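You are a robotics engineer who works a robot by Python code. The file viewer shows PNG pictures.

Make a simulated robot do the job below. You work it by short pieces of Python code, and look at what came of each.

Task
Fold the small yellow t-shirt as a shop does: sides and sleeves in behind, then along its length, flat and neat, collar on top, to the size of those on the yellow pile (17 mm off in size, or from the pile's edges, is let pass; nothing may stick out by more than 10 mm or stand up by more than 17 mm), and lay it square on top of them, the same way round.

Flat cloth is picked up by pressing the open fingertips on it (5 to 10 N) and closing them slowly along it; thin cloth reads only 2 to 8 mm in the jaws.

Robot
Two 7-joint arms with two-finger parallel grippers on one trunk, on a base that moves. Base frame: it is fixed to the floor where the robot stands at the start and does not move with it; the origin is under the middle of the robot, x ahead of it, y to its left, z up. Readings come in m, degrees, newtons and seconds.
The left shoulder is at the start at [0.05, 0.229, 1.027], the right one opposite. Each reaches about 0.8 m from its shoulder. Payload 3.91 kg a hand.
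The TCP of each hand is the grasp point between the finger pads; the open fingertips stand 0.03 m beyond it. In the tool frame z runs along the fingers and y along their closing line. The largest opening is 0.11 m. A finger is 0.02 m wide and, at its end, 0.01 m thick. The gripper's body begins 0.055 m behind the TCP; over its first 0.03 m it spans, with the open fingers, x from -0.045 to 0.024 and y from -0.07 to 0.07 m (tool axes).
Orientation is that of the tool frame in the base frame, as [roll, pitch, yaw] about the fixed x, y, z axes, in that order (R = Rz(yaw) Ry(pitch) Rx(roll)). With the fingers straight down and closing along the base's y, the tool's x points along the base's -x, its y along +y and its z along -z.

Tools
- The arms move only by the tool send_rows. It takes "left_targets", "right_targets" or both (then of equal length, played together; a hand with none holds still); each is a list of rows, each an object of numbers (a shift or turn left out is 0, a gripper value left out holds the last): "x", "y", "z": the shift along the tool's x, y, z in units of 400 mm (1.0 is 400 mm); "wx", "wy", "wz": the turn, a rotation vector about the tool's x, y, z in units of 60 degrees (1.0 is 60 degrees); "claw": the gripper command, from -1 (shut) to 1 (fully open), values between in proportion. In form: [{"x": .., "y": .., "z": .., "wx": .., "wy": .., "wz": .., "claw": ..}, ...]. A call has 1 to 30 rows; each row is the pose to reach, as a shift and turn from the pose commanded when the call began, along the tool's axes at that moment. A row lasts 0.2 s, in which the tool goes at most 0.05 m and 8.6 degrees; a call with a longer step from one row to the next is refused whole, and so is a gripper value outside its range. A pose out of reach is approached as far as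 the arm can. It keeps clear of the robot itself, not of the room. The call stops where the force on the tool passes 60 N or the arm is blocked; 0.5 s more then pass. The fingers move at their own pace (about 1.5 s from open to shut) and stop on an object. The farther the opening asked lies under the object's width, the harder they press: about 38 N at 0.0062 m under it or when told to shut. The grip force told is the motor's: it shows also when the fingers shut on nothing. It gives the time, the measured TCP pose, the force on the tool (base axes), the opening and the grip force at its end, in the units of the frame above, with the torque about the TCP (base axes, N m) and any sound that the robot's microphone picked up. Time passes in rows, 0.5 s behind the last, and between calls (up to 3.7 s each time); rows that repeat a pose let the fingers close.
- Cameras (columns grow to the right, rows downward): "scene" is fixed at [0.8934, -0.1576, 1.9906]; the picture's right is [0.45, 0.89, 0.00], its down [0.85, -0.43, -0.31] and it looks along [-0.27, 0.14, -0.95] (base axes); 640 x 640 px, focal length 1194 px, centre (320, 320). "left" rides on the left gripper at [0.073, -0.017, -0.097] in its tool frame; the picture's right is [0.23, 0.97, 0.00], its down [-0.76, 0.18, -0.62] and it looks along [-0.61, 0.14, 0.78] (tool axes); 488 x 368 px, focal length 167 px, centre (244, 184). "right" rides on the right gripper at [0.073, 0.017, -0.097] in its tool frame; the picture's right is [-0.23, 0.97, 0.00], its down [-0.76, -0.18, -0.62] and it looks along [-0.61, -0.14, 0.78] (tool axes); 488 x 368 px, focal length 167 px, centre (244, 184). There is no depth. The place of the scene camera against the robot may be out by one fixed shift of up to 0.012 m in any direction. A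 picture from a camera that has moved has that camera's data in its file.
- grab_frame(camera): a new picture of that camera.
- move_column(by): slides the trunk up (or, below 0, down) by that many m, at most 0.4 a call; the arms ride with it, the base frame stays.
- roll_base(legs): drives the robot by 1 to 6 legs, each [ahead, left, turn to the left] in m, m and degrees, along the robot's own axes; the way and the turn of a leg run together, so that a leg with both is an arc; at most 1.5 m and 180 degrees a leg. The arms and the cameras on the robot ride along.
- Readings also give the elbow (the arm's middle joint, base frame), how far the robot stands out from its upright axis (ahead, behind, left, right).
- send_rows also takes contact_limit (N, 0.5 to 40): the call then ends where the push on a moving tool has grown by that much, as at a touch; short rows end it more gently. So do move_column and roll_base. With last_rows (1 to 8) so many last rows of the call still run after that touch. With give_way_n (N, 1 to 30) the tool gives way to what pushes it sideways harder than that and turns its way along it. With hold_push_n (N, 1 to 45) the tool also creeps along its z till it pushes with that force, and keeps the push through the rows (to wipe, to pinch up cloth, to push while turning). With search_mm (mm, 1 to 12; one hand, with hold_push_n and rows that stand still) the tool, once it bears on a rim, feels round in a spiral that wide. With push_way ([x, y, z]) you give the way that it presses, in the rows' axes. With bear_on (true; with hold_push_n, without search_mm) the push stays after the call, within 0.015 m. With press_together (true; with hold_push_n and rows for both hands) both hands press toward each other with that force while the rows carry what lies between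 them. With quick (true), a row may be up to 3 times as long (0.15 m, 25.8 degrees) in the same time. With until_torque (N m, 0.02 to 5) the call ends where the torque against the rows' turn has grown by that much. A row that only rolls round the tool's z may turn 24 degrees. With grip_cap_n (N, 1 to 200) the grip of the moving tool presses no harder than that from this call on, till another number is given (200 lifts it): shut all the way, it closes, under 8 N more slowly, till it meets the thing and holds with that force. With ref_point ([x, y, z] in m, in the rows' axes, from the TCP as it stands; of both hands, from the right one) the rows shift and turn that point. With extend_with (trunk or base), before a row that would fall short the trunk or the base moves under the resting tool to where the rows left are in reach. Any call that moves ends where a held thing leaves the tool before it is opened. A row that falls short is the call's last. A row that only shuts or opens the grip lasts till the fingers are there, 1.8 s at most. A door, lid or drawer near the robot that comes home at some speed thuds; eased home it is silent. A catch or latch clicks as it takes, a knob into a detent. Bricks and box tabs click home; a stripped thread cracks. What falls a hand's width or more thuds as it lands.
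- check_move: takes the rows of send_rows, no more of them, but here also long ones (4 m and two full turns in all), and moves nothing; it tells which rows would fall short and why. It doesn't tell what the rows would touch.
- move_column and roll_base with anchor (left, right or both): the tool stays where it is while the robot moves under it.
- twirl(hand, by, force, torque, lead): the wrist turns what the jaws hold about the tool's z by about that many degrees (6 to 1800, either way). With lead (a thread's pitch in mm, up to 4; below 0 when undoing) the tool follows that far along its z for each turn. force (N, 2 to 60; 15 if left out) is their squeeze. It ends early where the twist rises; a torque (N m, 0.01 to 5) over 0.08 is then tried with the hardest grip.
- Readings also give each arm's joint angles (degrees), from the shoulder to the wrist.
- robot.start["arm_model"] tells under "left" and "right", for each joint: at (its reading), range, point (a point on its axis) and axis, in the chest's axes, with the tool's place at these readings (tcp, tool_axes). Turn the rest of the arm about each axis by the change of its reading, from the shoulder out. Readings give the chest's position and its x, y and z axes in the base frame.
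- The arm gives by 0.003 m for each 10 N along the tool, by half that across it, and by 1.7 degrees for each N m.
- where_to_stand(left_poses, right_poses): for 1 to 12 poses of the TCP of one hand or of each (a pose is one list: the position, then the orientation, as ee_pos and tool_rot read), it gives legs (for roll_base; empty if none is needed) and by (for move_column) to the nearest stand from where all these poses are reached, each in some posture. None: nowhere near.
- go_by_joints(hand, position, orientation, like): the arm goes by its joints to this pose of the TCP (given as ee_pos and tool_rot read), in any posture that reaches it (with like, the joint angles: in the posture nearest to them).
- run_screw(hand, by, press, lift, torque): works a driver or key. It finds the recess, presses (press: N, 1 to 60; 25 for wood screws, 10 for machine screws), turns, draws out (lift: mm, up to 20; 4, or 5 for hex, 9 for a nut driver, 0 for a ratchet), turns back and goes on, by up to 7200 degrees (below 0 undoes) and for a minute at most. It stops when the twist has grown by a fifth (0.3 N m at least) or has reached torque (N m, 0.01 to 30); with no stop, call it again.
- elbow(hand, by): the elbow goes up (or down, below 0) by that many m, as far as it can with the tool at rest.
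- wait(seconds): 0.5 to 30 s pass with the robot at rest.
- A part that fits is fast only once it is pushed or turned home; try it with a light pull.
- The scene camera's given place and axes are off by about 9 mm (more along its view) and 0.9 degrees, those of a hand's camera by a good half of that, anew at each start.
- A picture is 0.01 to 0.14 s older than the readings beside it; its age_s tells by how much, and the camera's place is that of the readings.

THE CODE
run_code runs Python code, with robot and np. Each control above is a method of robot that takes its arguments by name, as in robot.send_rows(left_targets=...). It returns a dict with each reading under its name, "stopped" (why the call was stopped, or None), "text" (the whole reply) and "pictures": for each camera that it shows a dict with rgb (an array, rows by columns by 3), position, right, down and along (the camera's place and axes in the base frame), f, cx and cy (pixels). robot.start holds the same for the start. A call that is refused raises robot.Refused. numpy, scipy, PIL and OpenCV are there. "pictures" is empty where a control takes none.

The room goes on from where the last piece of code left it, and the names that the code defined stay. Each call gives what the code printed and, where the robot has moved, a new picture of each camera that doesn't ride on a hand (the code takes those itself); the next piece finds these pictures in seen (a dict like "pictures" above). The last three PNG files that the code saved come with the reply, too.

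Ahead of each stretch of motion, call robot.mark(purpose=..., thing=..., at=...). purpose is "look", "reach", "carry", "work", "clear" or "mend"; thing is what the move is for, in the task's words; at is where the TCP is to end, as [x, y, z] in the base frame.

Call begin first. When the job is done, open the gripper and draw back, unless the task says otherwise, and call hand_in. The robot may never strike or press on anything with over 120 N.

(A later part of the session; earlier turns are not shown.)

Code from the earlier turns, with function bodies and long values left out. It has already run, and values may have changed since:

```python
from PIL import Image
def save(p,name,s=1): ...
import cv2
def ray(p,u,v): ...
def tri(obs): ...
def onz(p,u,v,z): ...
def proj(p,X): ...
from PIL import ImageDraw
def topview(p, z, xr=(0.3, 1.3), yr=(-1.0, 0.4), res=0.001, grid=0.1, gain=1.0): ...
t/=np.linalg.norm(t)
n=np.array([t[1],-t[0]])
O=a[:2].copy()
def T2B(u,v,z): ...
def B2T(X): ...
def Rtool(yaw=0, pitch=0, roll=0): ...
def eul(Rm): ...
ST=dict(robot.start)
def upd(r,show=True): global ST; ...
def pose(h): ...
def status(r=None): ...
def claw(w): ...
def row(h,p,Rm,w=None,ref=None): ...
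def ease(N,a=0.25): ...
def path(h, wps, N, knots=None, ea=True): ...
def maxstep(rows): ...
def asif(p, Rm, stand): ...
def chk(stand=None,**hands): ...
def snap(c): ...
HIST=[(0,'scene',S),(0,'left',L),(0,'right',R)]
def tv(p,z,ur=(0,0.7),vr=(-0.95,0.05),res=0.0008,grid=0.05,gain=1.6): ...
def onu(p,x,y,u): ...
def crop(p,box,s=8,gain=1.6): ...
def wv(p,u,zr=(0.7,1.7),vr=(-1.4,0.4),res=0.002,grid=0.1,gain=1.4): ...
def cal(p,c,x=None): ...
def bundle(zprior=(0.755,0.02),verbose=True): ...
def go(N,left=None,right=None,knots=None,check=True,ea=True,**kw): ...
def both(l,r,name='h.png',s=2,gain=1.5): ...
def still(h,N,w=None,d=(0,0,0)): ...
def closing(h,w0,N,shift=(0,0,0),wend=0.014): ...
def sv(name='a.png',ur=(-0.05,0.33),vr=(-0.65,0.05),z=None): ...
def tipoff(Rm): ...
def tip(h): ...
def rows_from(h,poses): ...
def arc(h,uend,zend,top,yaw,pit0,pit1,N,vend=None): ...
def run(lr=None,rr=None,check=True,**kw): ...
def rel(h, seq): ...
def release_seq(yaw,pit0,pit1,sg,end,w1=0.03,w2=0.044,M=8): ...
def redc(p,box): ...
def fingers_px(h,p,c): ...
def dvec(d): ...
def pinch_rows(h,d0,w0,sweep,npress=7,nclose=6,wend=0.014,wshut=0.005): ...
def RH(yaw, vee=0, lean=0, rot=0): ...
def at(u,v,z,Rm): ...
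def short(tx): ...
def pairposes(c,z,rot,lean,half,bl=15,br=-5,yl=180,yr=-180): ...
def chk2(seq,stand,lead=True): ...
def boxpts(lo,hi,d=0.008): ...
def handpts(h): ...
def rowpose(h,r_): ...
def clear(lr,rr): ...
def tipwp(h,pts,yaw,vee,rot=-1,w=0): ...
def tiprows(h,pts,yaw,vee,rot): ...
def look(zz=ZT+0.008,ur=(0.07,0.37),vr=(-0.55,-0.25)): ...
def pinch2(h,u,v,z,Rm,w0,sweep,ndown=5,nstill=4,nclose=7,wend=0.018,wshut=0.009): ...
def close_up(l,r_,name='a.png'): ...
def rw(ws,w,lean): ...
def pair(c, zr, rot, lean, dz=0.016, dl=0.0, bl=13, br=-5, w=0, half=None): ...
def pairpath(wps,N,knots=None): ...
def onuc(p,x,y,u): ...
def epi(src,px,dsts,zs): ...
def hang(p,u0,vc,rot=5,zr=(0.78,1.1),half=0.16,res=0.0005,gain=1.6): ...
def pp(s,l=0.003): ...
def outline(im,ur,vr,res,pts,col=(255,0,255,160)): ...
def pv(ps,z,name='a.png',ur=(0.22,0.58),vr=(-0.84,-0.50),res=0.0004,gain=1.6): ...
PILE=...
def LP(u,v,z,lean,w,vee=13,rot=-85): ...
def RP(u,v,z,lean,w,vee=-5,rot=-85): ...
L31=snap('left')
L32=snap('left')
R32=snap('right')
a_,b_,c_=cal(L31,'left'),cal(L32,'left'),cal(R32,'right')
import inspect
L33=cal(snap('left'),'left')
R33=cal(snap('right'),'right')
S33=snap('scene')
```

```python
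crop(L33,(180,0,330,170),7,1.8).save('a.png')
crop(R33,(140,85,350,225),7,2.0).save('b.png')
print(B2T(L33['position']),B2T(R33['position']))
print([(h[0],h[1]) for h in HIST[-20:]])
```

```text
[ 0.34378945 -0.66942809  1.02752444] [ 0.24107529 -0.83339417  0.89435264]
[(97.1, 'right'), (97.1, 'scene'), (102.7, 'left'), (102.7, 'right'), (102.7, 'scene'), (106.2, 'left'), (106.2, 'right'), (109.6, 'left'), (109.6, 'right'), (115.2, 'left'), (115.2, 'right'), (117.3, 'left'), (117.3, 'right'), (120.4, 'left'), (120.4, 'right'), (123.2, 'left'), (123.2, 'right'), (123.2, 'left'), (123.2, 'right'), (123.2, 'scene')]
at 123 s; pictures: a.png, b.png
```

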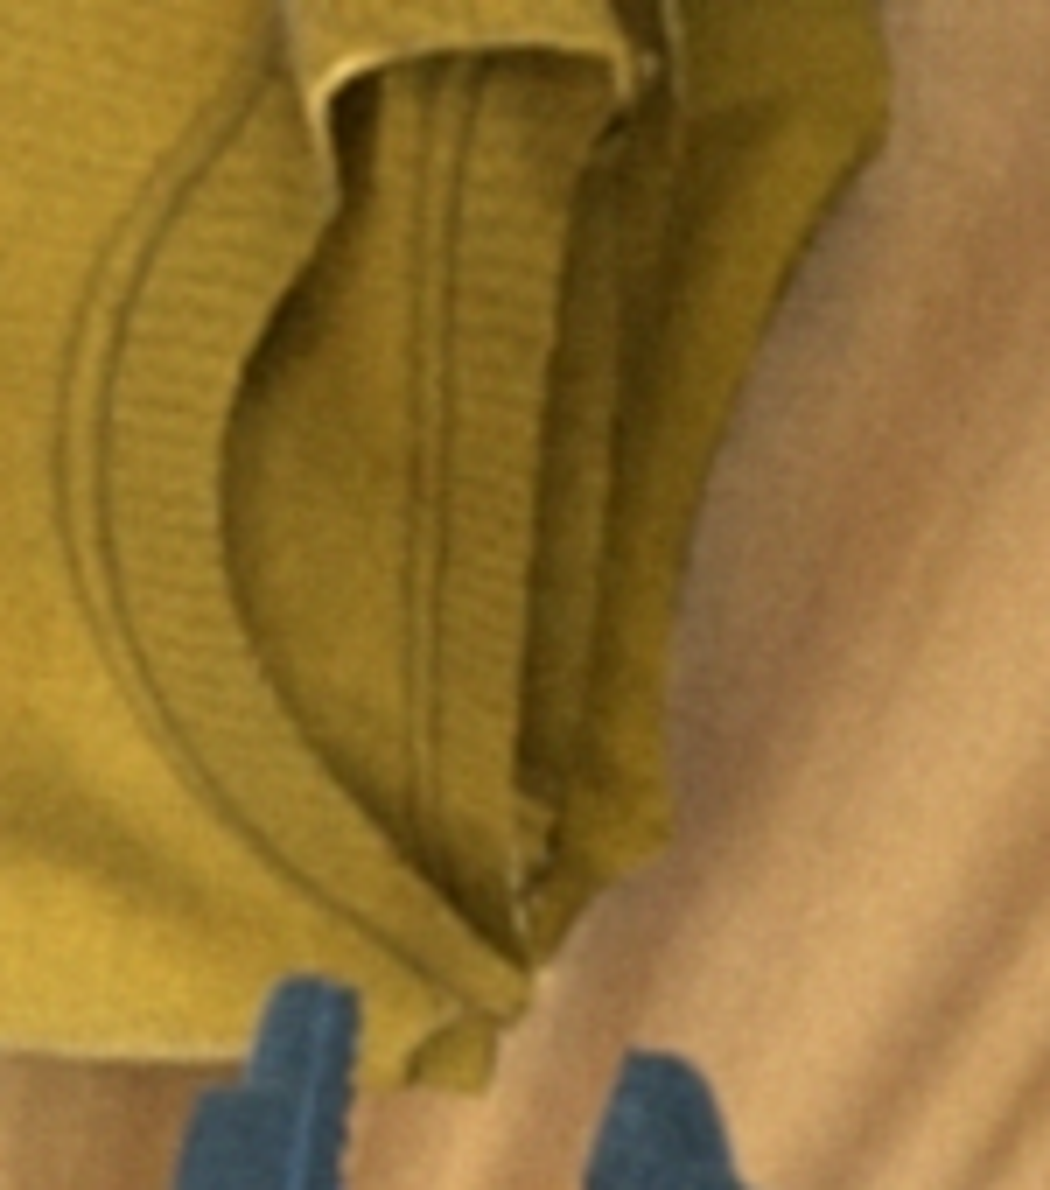

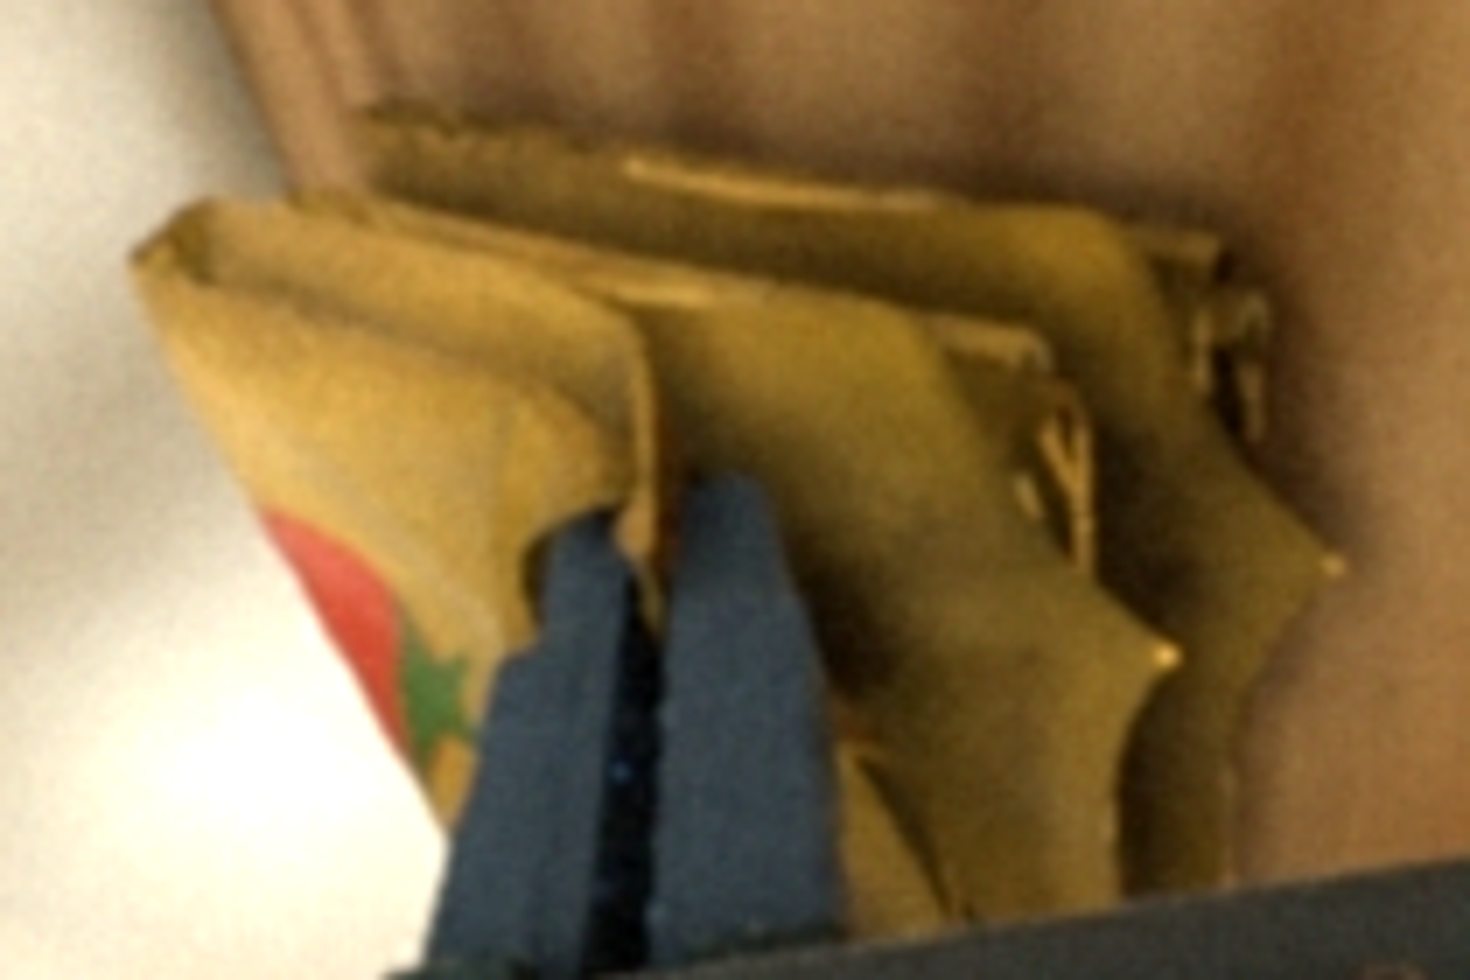

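```python
def ovl(p,box,s,zs,gain=1.8,pts=None):
    im=crop(p,box,s,gain);d=ImageDraw.Draw(im)
    cols=['magenta','cyan','lime','white','red']
    for z,c in zip(zs,cols):
        P_=np.array([T2B(u,v,z) for u,v in PILE+[PILE[0]]]);uv,w=proj(p,P_)
        d.line([tuple((q-np.array(box[:2]))*s) for q in uv],fill=c,width=1)
    for q in (pts or []):
        uv,w=proj(p,T2B(*q));x,y=(uv-np.array(box[:2]))*s;d.ellipse([x-4,y-4,x+4,y+4],outline='blue',width=2)
    return im
ovl(R33,(140,85,350,225),7,[0.785,0.805,0.825,0.845]).save('b.png')
ims=[]
for tt,c,p in HIST[-18:-3]:
    if c=='scene':continue
    im=crop(p,(0,0,488,368),1,1.7);ImageDraw.Draw(im).text((5,5),f'{tt} {c}',fill='red');ims.append(im)
W=Image.new('RGB',(488*4,368*4))
for i,im in enumerate(ims):W.paste(im,(488*(i%4),368*(i//4)))
W.save('a.png')
```

```text
at 123 s; pictures: b.png, a.png
```

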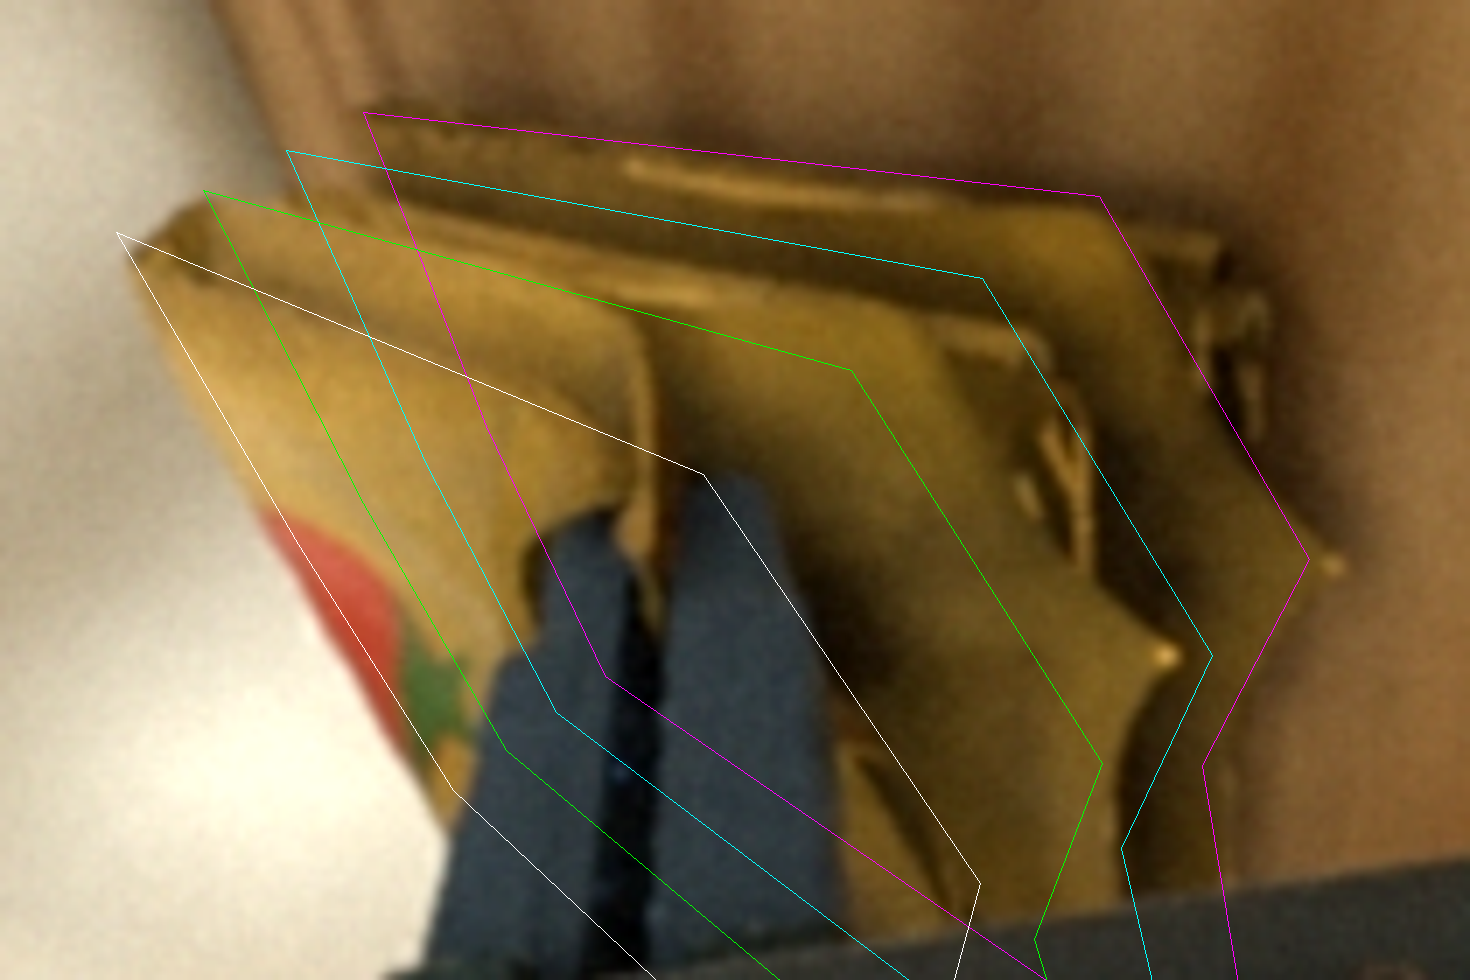

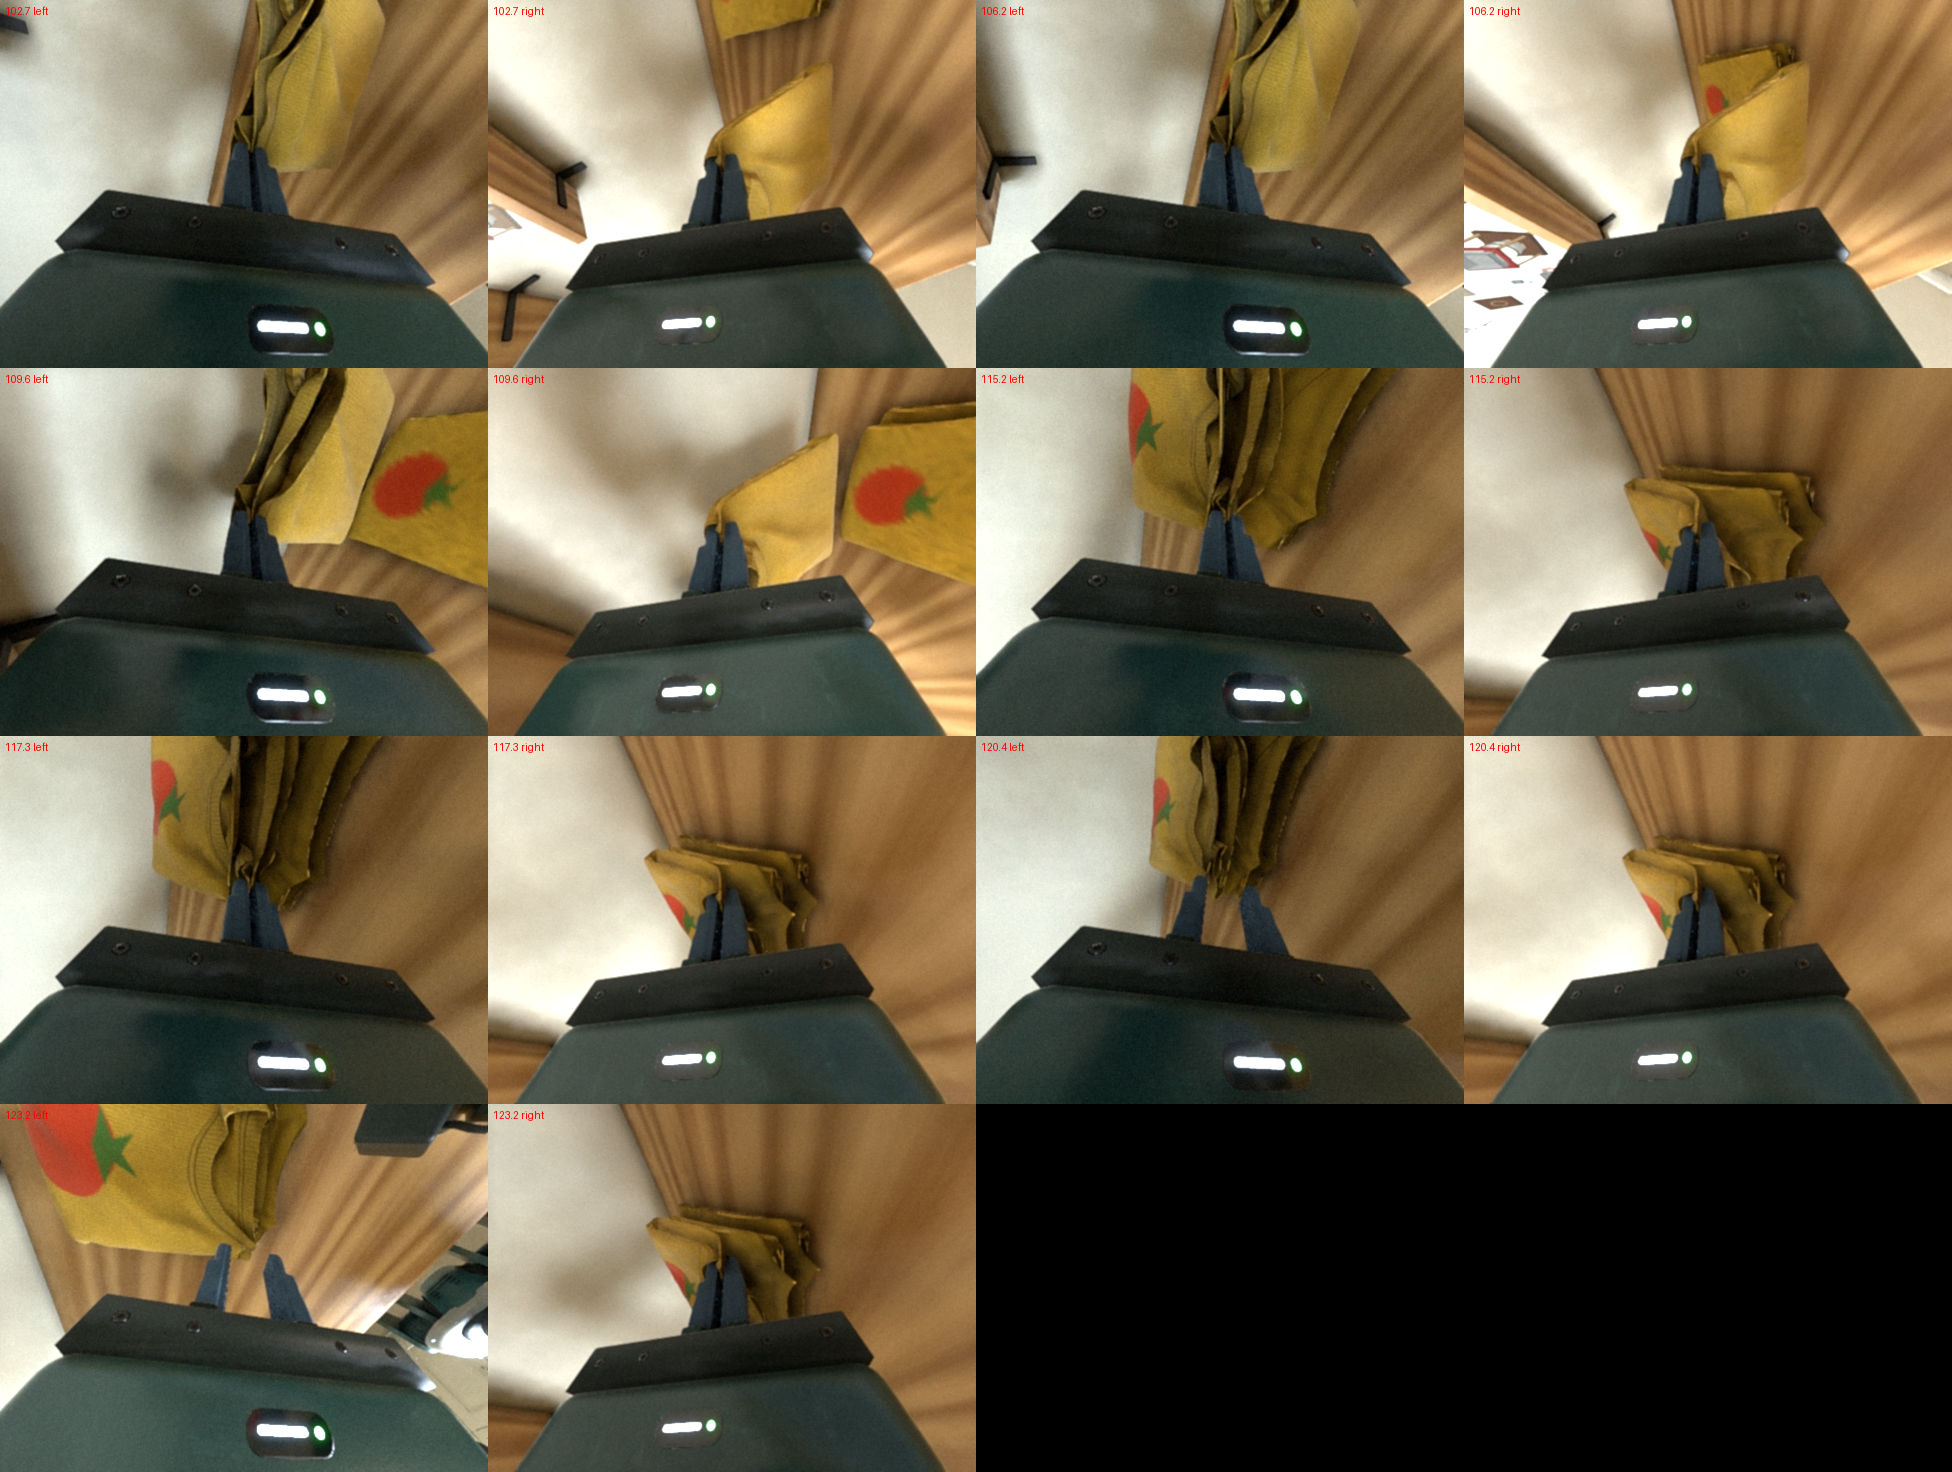

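```python
g=LP(0.462,-0.635,0.897,0,0.030,vee=20)
lr=path('left',[g],8);rr=still('right',8)
print(clear(lr,rr))
robot.mark(purpose='reach',thing='fold end of the yellow t-shirt',at=[float(x) for x in g[0]])
run(lr)
L34=cal(snap('left'),'left');R34=cal(snap('right'),'right')
both(L34,R34,'h.png',s=2,gain=1.5)
pv([L33,L34],0.84,'a.png')
print(B2T(L34['position']))
```

```text
hands apart 0.068, top under shelf 1.176
[(0.0224, 2.27)]
left hand would fall short: row 6, 7, 8 (row 6: the arm is stretched; short by 0.005 m and 0.0 degrees; no clear posture reaches the last pose from here; it does with the base 0.1 m ahead and 0.0 to the left; it does with the tool turned by [-4.0, -28.0, 10.0] degrees about the base axes; with extend_with the robot looks for a place from which the rows are in reach)
Traceback (most recent call last):
  File "code58", line 6, in <module>
    run(lr)
    ~~~^^^^
  File "code16", line 24, in run
    if 'every row is in reach' not in tx: print(tx); raise RuntimeError('reach')
                                                     ^^^^^^^^^^^^^^^^^^^^^^^^^^^
RuntimeError: reach
at 123 s; pictures: scene
```

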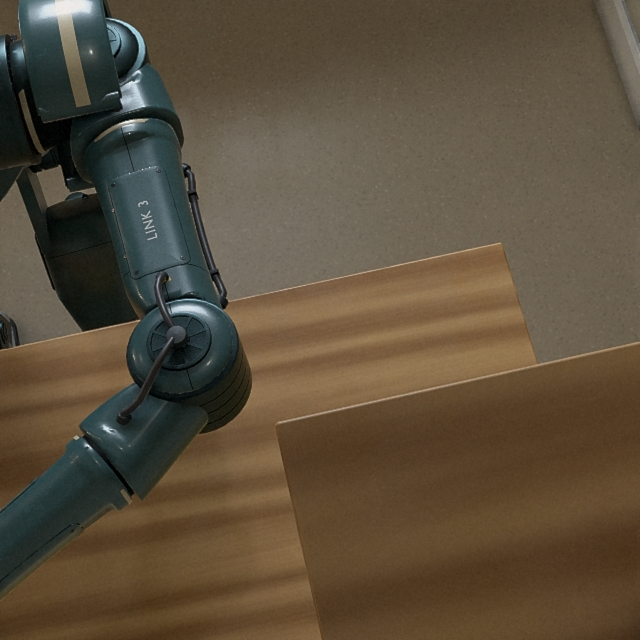

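```python
for u,v,z,lean,vee in [(0.47,-0.635,0.897,-15,20),(0.47,-0.635,0.897,-20,20),(0.48,-0.635,0.897,-22,20),(0.49,-0.635,0.897,-25,20),(0.49,-0.635,0.835,-25,20),(0.49,-0.70,0.835,-30,20),(0.49,-0.60,0.835,-25,10)]:
    g=LP(u,v,z,lean,0.030,vee=vee)
    lr=path('left',[g],9);rr=still('right',9)
    print(u,v,z,lean,vee,clear(lr,rr),B2T(g[0]+g[1]@np.array([0.073,-0.017,-0.097])).round(3),robot.check_move(left_targets=lr)['text'][:160])
```

```text
0.47 -0.635 0.897 -15 20 hands apart 0.067, top under shelf 1.176 [ 0.451 -0.662  1.041] every row is in reach
0.47 -0.635 0.897 -20 20 hands apart 0.066, top under shelf 1.176 [ 0.439 -0.663  1.038] every row is in reach
0.48 -0.635 0.897 -22 20 hands apart 0.066, top under shelf 1.176 [ 0.444 -0.663  1.037] every row is in reach
0.49 -0.635 0.897 -25 20 hands apart 0.065, top under shelf 1.175 [ 0.447 -0.664  1.035] every row is in reach
0.49 -0.635 0.835 -25 20 hands apart 0.062, top under shelf 1.170 [ 0.447 -0.664  0.973] every row is in reach
0.49 -0.7 0.835 -30 20 hands apart 0.026, top under shelf 1.170 [ 0.435 -0.73   0.968] every row is in reach
0.49 -0.6 0.835 -25 10 hands apart 0.067, top under shelf 1.170 [ 0.452 -0.653  0.967] every row is in reach
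at 123 s; pictures: scene
```

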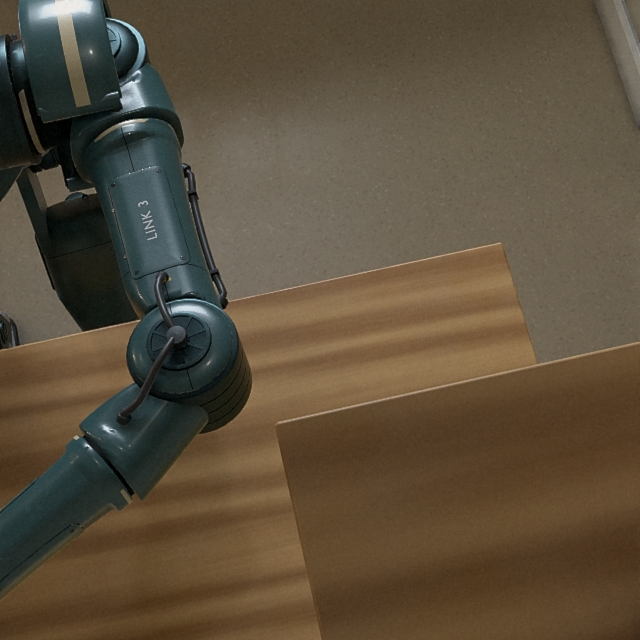

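```python
g=LP(0.47,-0.630,0.890,-15,0.030,vee=20)
lr=path('left',[g],8);rr=still('right',8)
print(clear(lr,rr))
robot.mark(purpose='reach',thing='fold end of the yellow t-shirt',at=[float(x) for x in g[0]])
run(lr)
L34=cal(snap('left'),'left');R34=cal(snap('right'),'right')
both(L34,R34,'h.png',s=2,gain=1.5)
pv([L33,L34],0.84,'a.png')
print(B2T(L34['position']))
```

```text
hands apart 0.068, top under shelf 1.174
[(0.0225, 3.23)]
t 125.3 stopped None
left uvz [ 0.4624 -0.6203  0.9165] z [ 0.27 -0.32 -0.91] x [-0.01 -0.94  0.33] F [-0.2  0.8  0.2] w 0.0304 g 0.0 q [95.9, -0.8, -89.3, 34.3, -81.0, 71.0, -53.0] elb [ 0.16 -0.4   1.06]
right uvz [ 0.3195 -0.7415  0.8502] z [ 0.75  0.15 -0.64] x [ 0.15 -0.99 -0.05] F [ 0.8 -0.1  0.7] w 0.0043 g 38.1 q [78.1, 47.2, -87.5, 119.5, -146.5, 67.1, 165.4] elb [ 0.07 -1.05  0.98]
base [-0.202 -0.609] -0.1 chest [0.2039, -0.2965, 1.0292]
[ 0.45881569 -0.65128168  1.03322764]
at 126 s; pictures: scene, h.png, a.png
```

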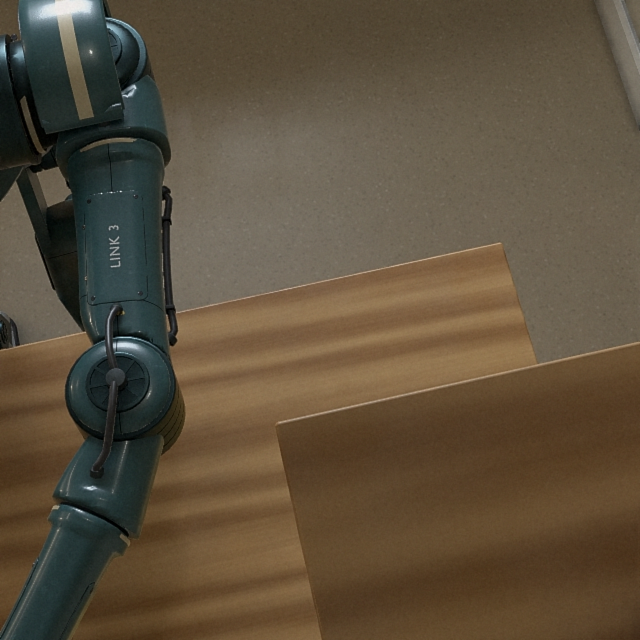

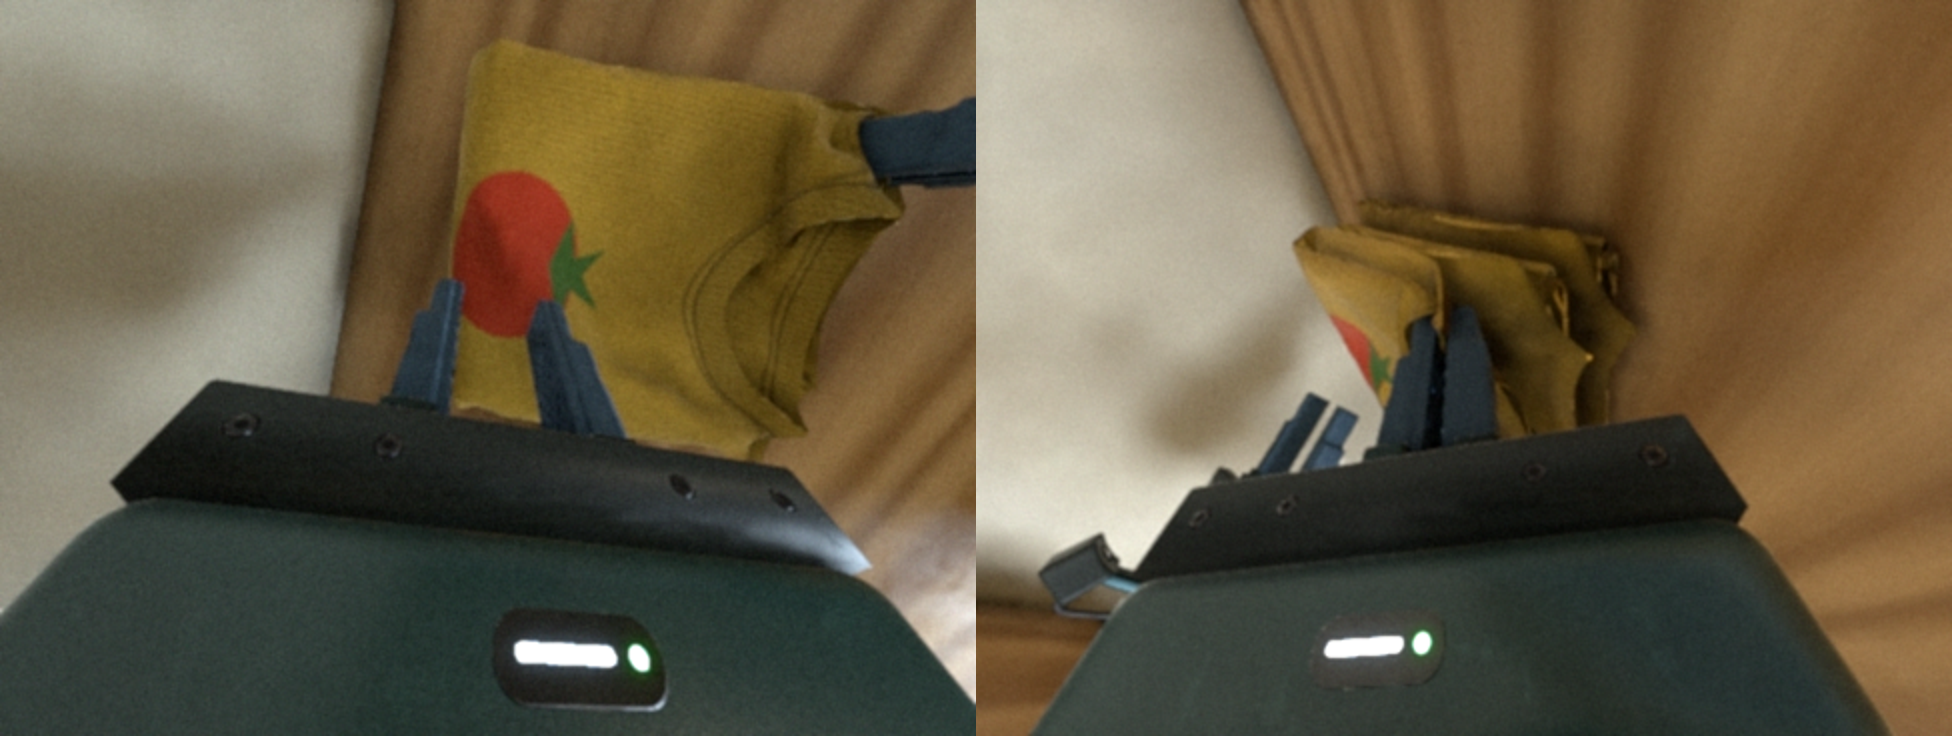

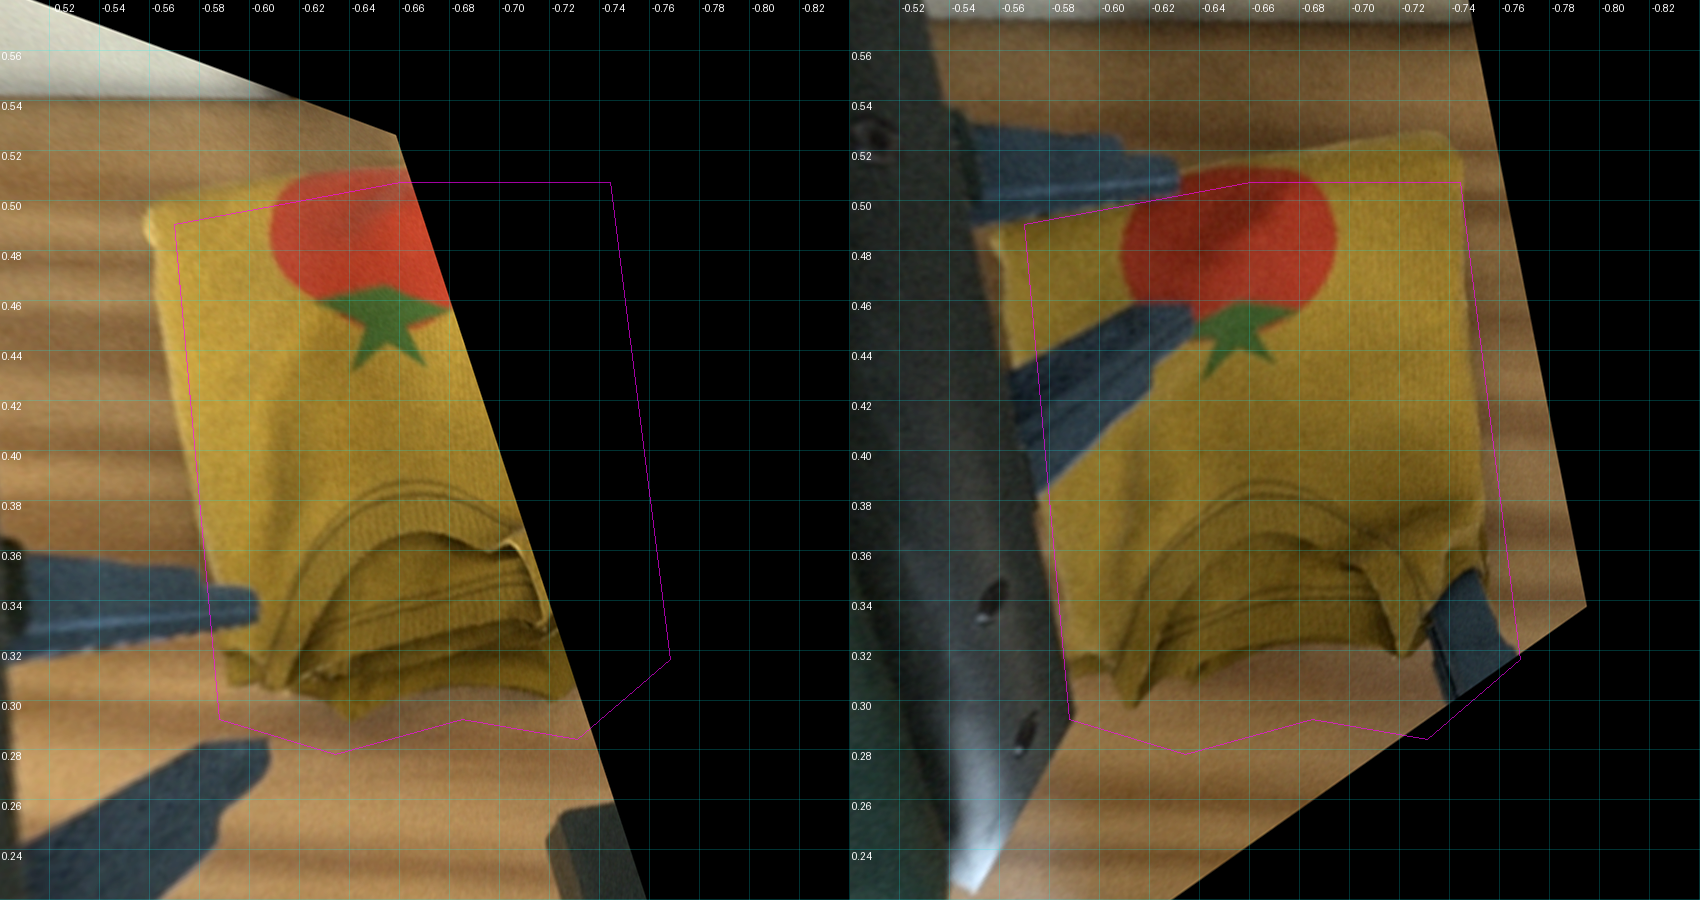

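```python
from scipy.ndimage import gaussian_filter
def sweep(ps,ur=(0.27,0.55),vr=(-0.79,-0.54),zs=np.arange(0.80,0.885,0.001),res=0.001,sig=6):
    us=np.arange(ur[1],ur[0],-res);vs=np.arange(vr[1],vr[0],-res);U,V=np.meshgrid(us,vs,indexing='ij')
    C=[]
    for z in zs:
        X=np.stack([O[0]+U*n[0]+V*t[0],O[1]+U*n[1]+V*t[1],np.full_like(U,z)],-1)
        ims=[]
        for p in ps:
            uv,w=proj(p,X);g_=np.log(np.asarray(p['rgb']).astype('float32')+8)
            im=cv2.remap(g_,uv[...,0].astype('float32')-0.5,uv[...,1].astype('float32')-0.5,cv2.INTER_CUBIC)
            ims.append(gaussian_filter(im,(0.8,0.8,0))-gaussian_filter(im,(6,6,0)))
        a,b=ims
        f=lambda x:gaussian_filter(x.sum(-1),sig)
        C.append(f(a*b)/np.sqrt(f(a*a)*f(b*b)+1e-9))
    C=np.array(C);return us,vs,zs[C.argmax(0)],C.max(0)
us,vs,Z,Q=sweep([L33,L34])
print('      '+' '.join('%6.2f'%v for v in vs[::15]))
for i in range(0,len(us),15):
    print('%.3f '%us[i]+' '.join(('%6.3f'%Z[i,j]) if Q[i,j]>0.7 else '   .  ' for j in range(0,len(vs),15)))
crop(L34,(210,10,490,240),6,1.9).save('a.png')
```

```text
-0.54  -0.56  -0.57  -0.59  -0.60  -0.62  -0.63  -0.65  -0.66  -0.68  -0.69  -0.71  -0.72  -0.74  -0.75  -0.77  -0.78
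0.550    .      .      .      .      .      .      .      .      .      .      .      .      .      .      .      .      .  
0.535    .      .      .      .      .      .      .      .      .      .      .      .      .      .      .      .      .  
0.520    .      .      .      .      .      .      .      .      .      .      .      .      .      .      .      .      .  
0.505    .      .      .      .      .      .      .      .      .      .      .      .      .      .      .      .      .  
0.490    .      .      .      .      .    0.851    .      .      .      .      .      .      .      .      .      .      .  
0.475  0.803  0.806    .      .    0.852  0.853    .      .      .      .      .      .      .      .      .      .      .  
0.460  0.803  0.805    .      .      .      .      .      .      .      .      .      .      .      .      .      .      .  
0.445    .      .      .      .      .      .      .      .    0.842    .      .      .      .      .      .      .      .  
0.430    .      .      .      .      .      .      .    0.845  0.842    .      .      .      .      .      .      .      .  
0.415    .      .      .      .      .      .      .      .      .      .      .      .      .      .      .      .      .  
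0.400    .      .      .      .      .      .      .      .      .      .      .      .      .      .      .      .      .  
0.385    .      .      .      .      .    0.849  0.847    .    0.841  0.841    .      .      .      .      .      .      .  
0.370    .      .      .      .      .    0.845  0.845    .    0.840  0.841    .      .      .      .      .      .      .  
0.355    .      .      .      .      .    0.842  0.842  0.842    .    0.841    .      .      .      .      .      .      .  
0.340    .      .      .      .      .      .    0.840  0.840    .      .      .      .      .      .      .      .      .  
0.325    .      .      .      .      .      .    0.842  0.841    .      .      .      .      .      .      .      .      .  
0.310    .      .      .      .      .      .      .      .      .      .      .      .      .      .      .      .      .  
0.295    .      .      .      .      .      .      .      .      .      .    0.806    .      .      .      .      .      .  
0.280    .      .      .      .      .      .      .      .      .      .      .      .      .      .      .      .      .
at 126 s; pictures: a.png
```

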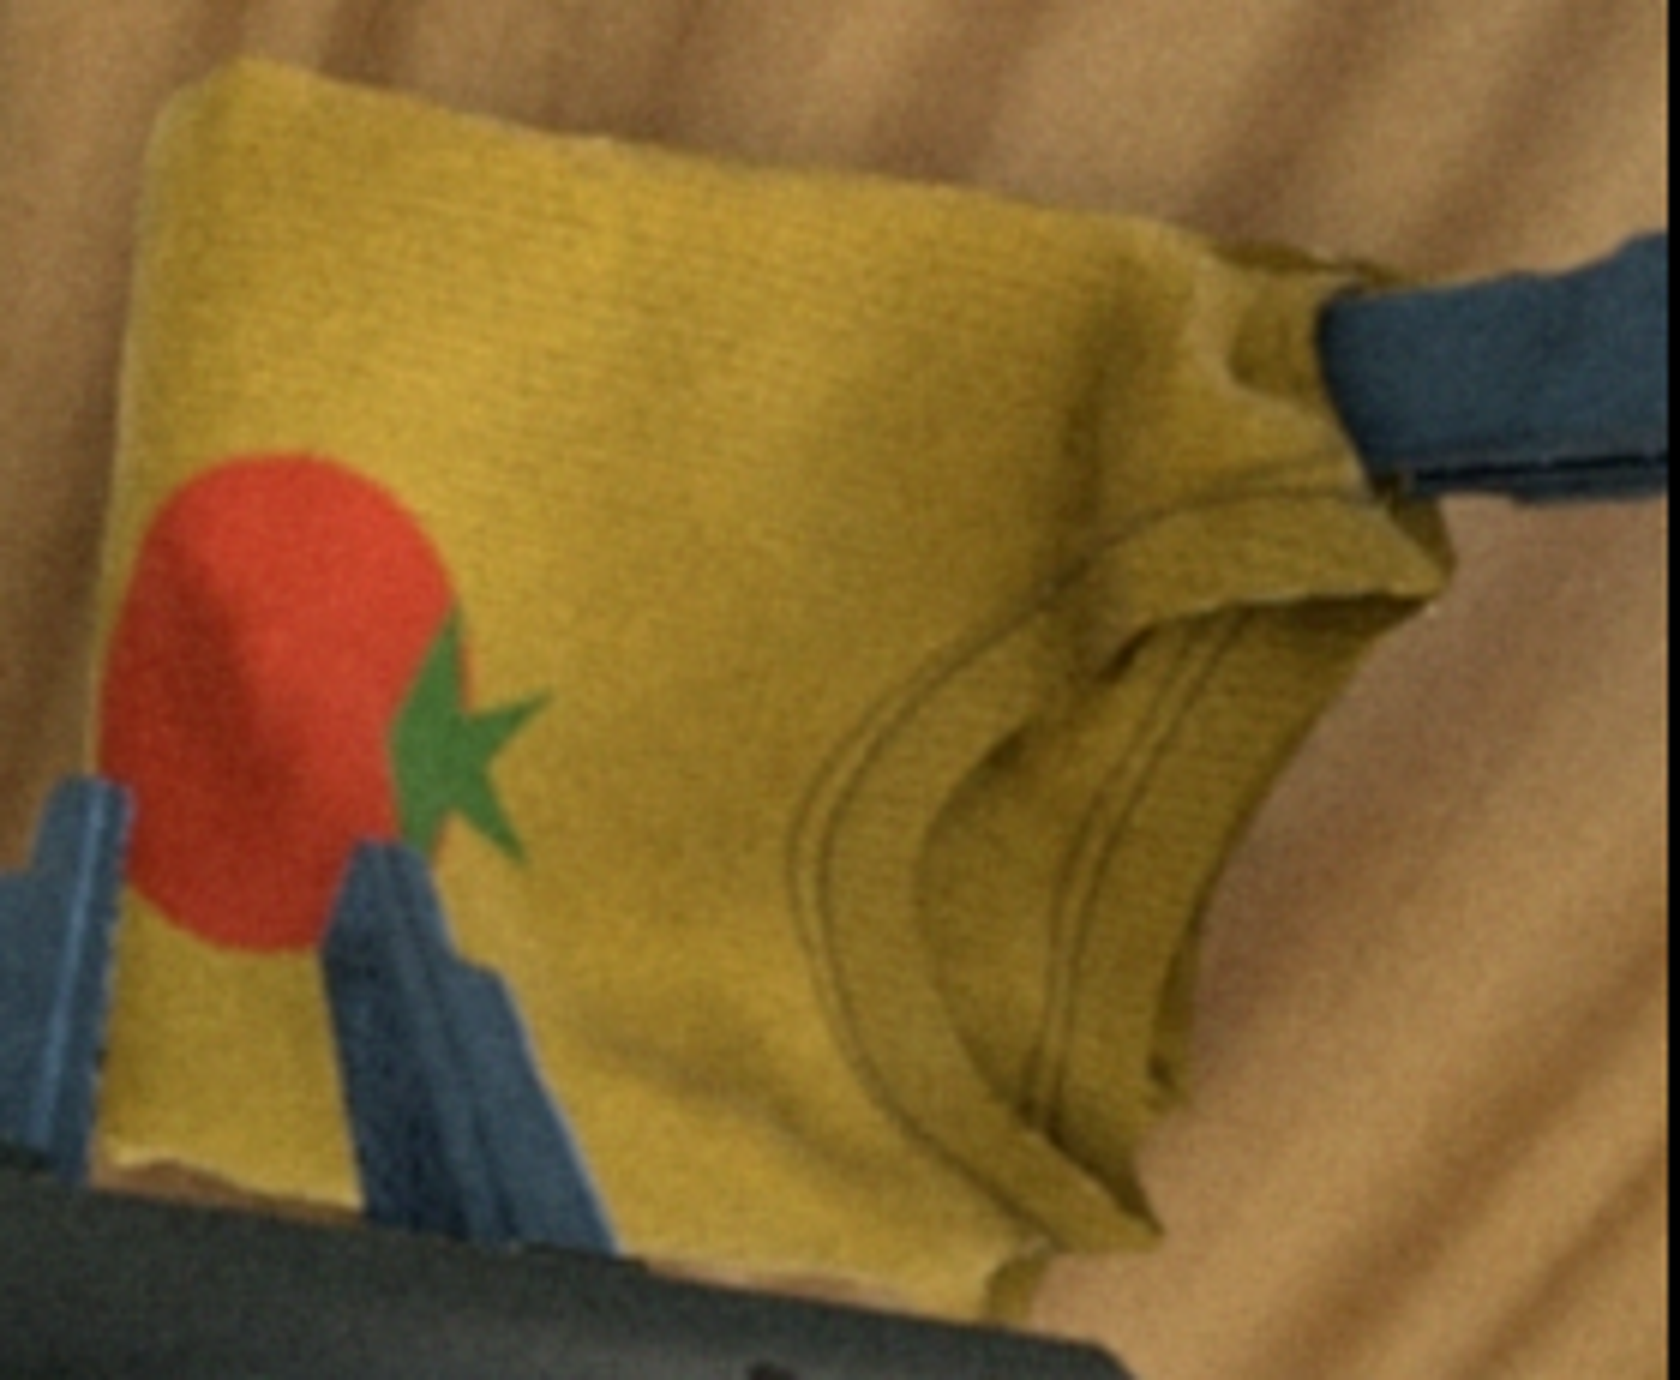

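```python
w=0.06
g1=LP(0.436,-0.594,0.868,-2,w,vee=13);g2=LP(0.436,-0.594,0.838,-2,w,vee=13)
lr=path('left',[g1,g2],9,knots=[0.62,1])
print(robot.check_move(left_targets=lr)['text'][:300], clear(lr,still('right',9)))
robot.mark(purpose='work',thing='left edge of the yellow t-shirt (pat flat)',at=[float(x) for x in g2[0]])
run(lr)
L35=cal(snap('left'),'left');R35=cal(snap('right'),'right')
both(L35,R35,'h.png',s=2,gain=1.5)
print(tip('left'))
```

```text
every row is in reach hands apart 0.092, top under shelf 1.163
[(0.0127, 3.25)]
t 127.8 stopped None
left uvz [ 0.4348 -0.5864  0.8683] z [ 0.06 -0.22 -0.97] x [ 0.07 -0.97  0.23] F [-0.3 -0.2  1.1] w 0.0603 g 0.0 q [92.6, -2.0, -90.9, 28.5, -78.5, 82.5, -55.2] elb [ 0.16 -0.41  1.04]
right uvz [ 0.3195 -0.7417  0.8502] z [ 0.75  0.15 -0.64] x [ 0.15 -0.99 -0.05] F [ 1.  -0.2  0.9] w 0.0043 g 37.7 q [78.1, 47.2, -87.5, 119.5, -146.5, 67.1, 165.4] elb [ 0.07 -1.05  0.98]
base [-0.202 -0.609] -0.1 chest [0.2039, -0.2965, 1.0292]
[ 0.43654514 -0.59307446  0.83910426]
at 128 s; pictures: scene, h.png
```

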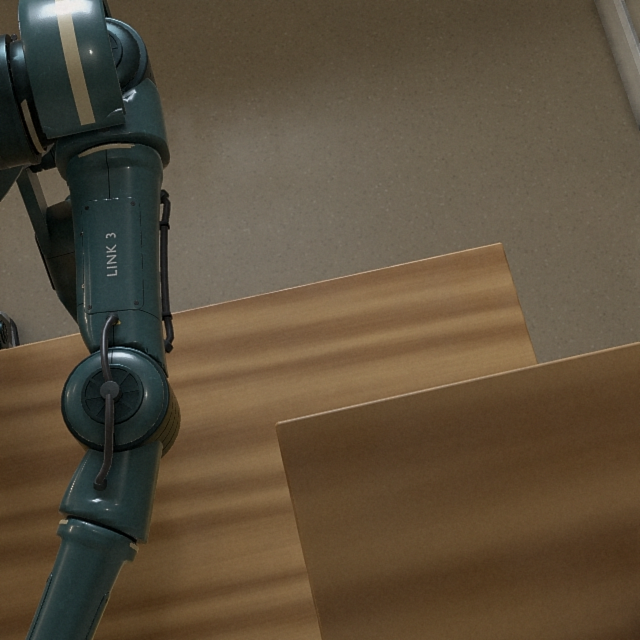

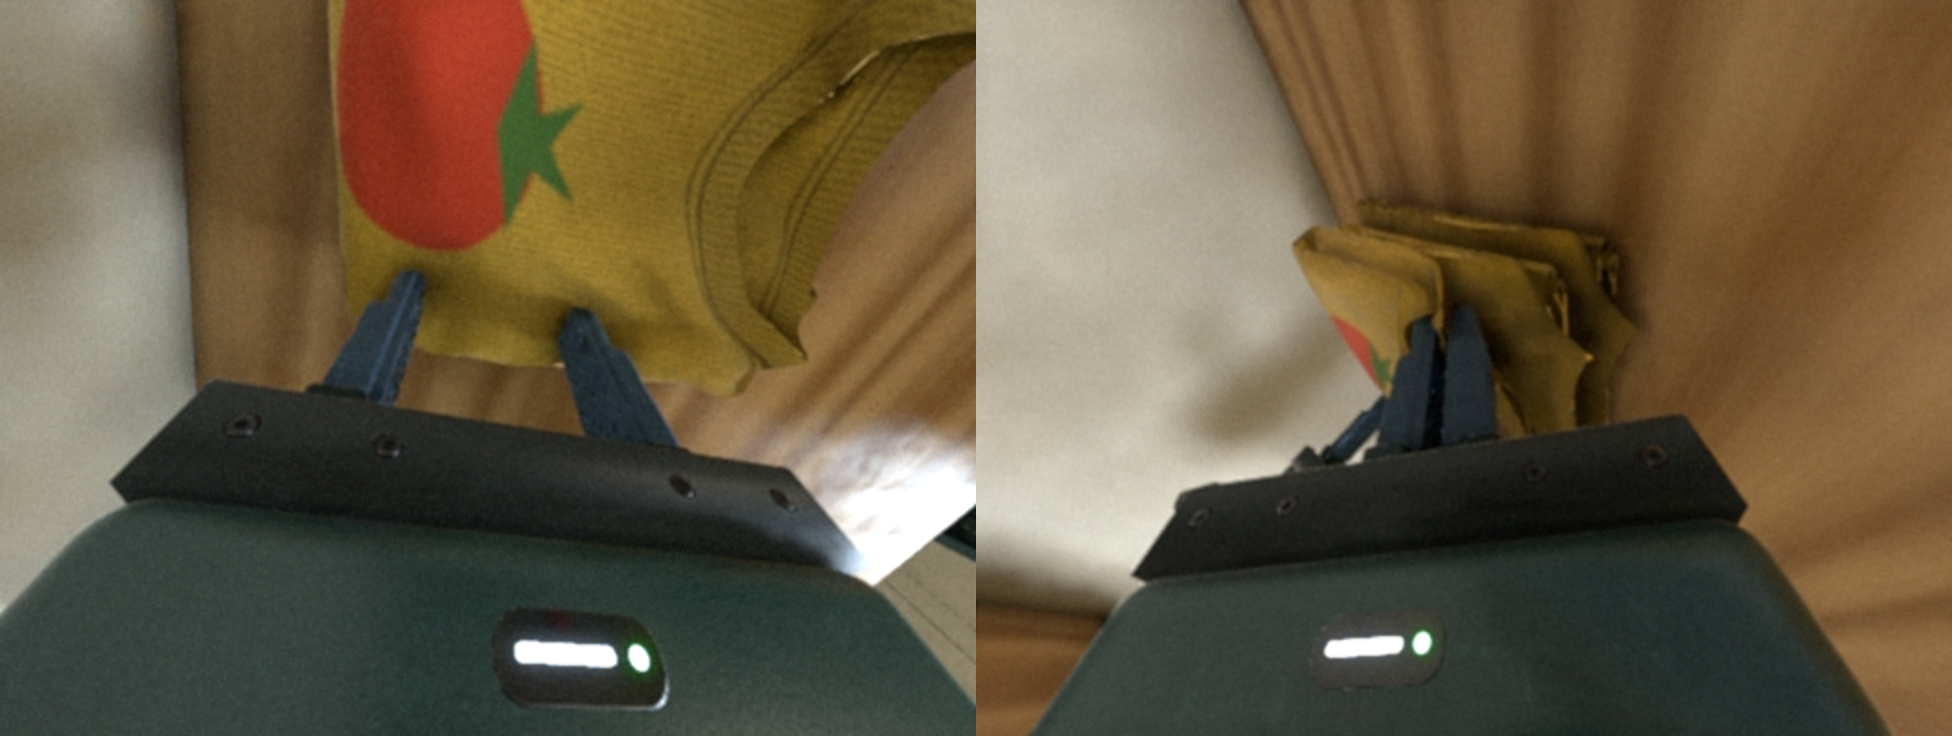

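```python
pv([L34,L35],0.84,'a.png')
print(B2T(L35['position']))
```

```text
[ 0.45877631 -0.62895328  0.97895655]
at 128 s; pictures: a.png
```

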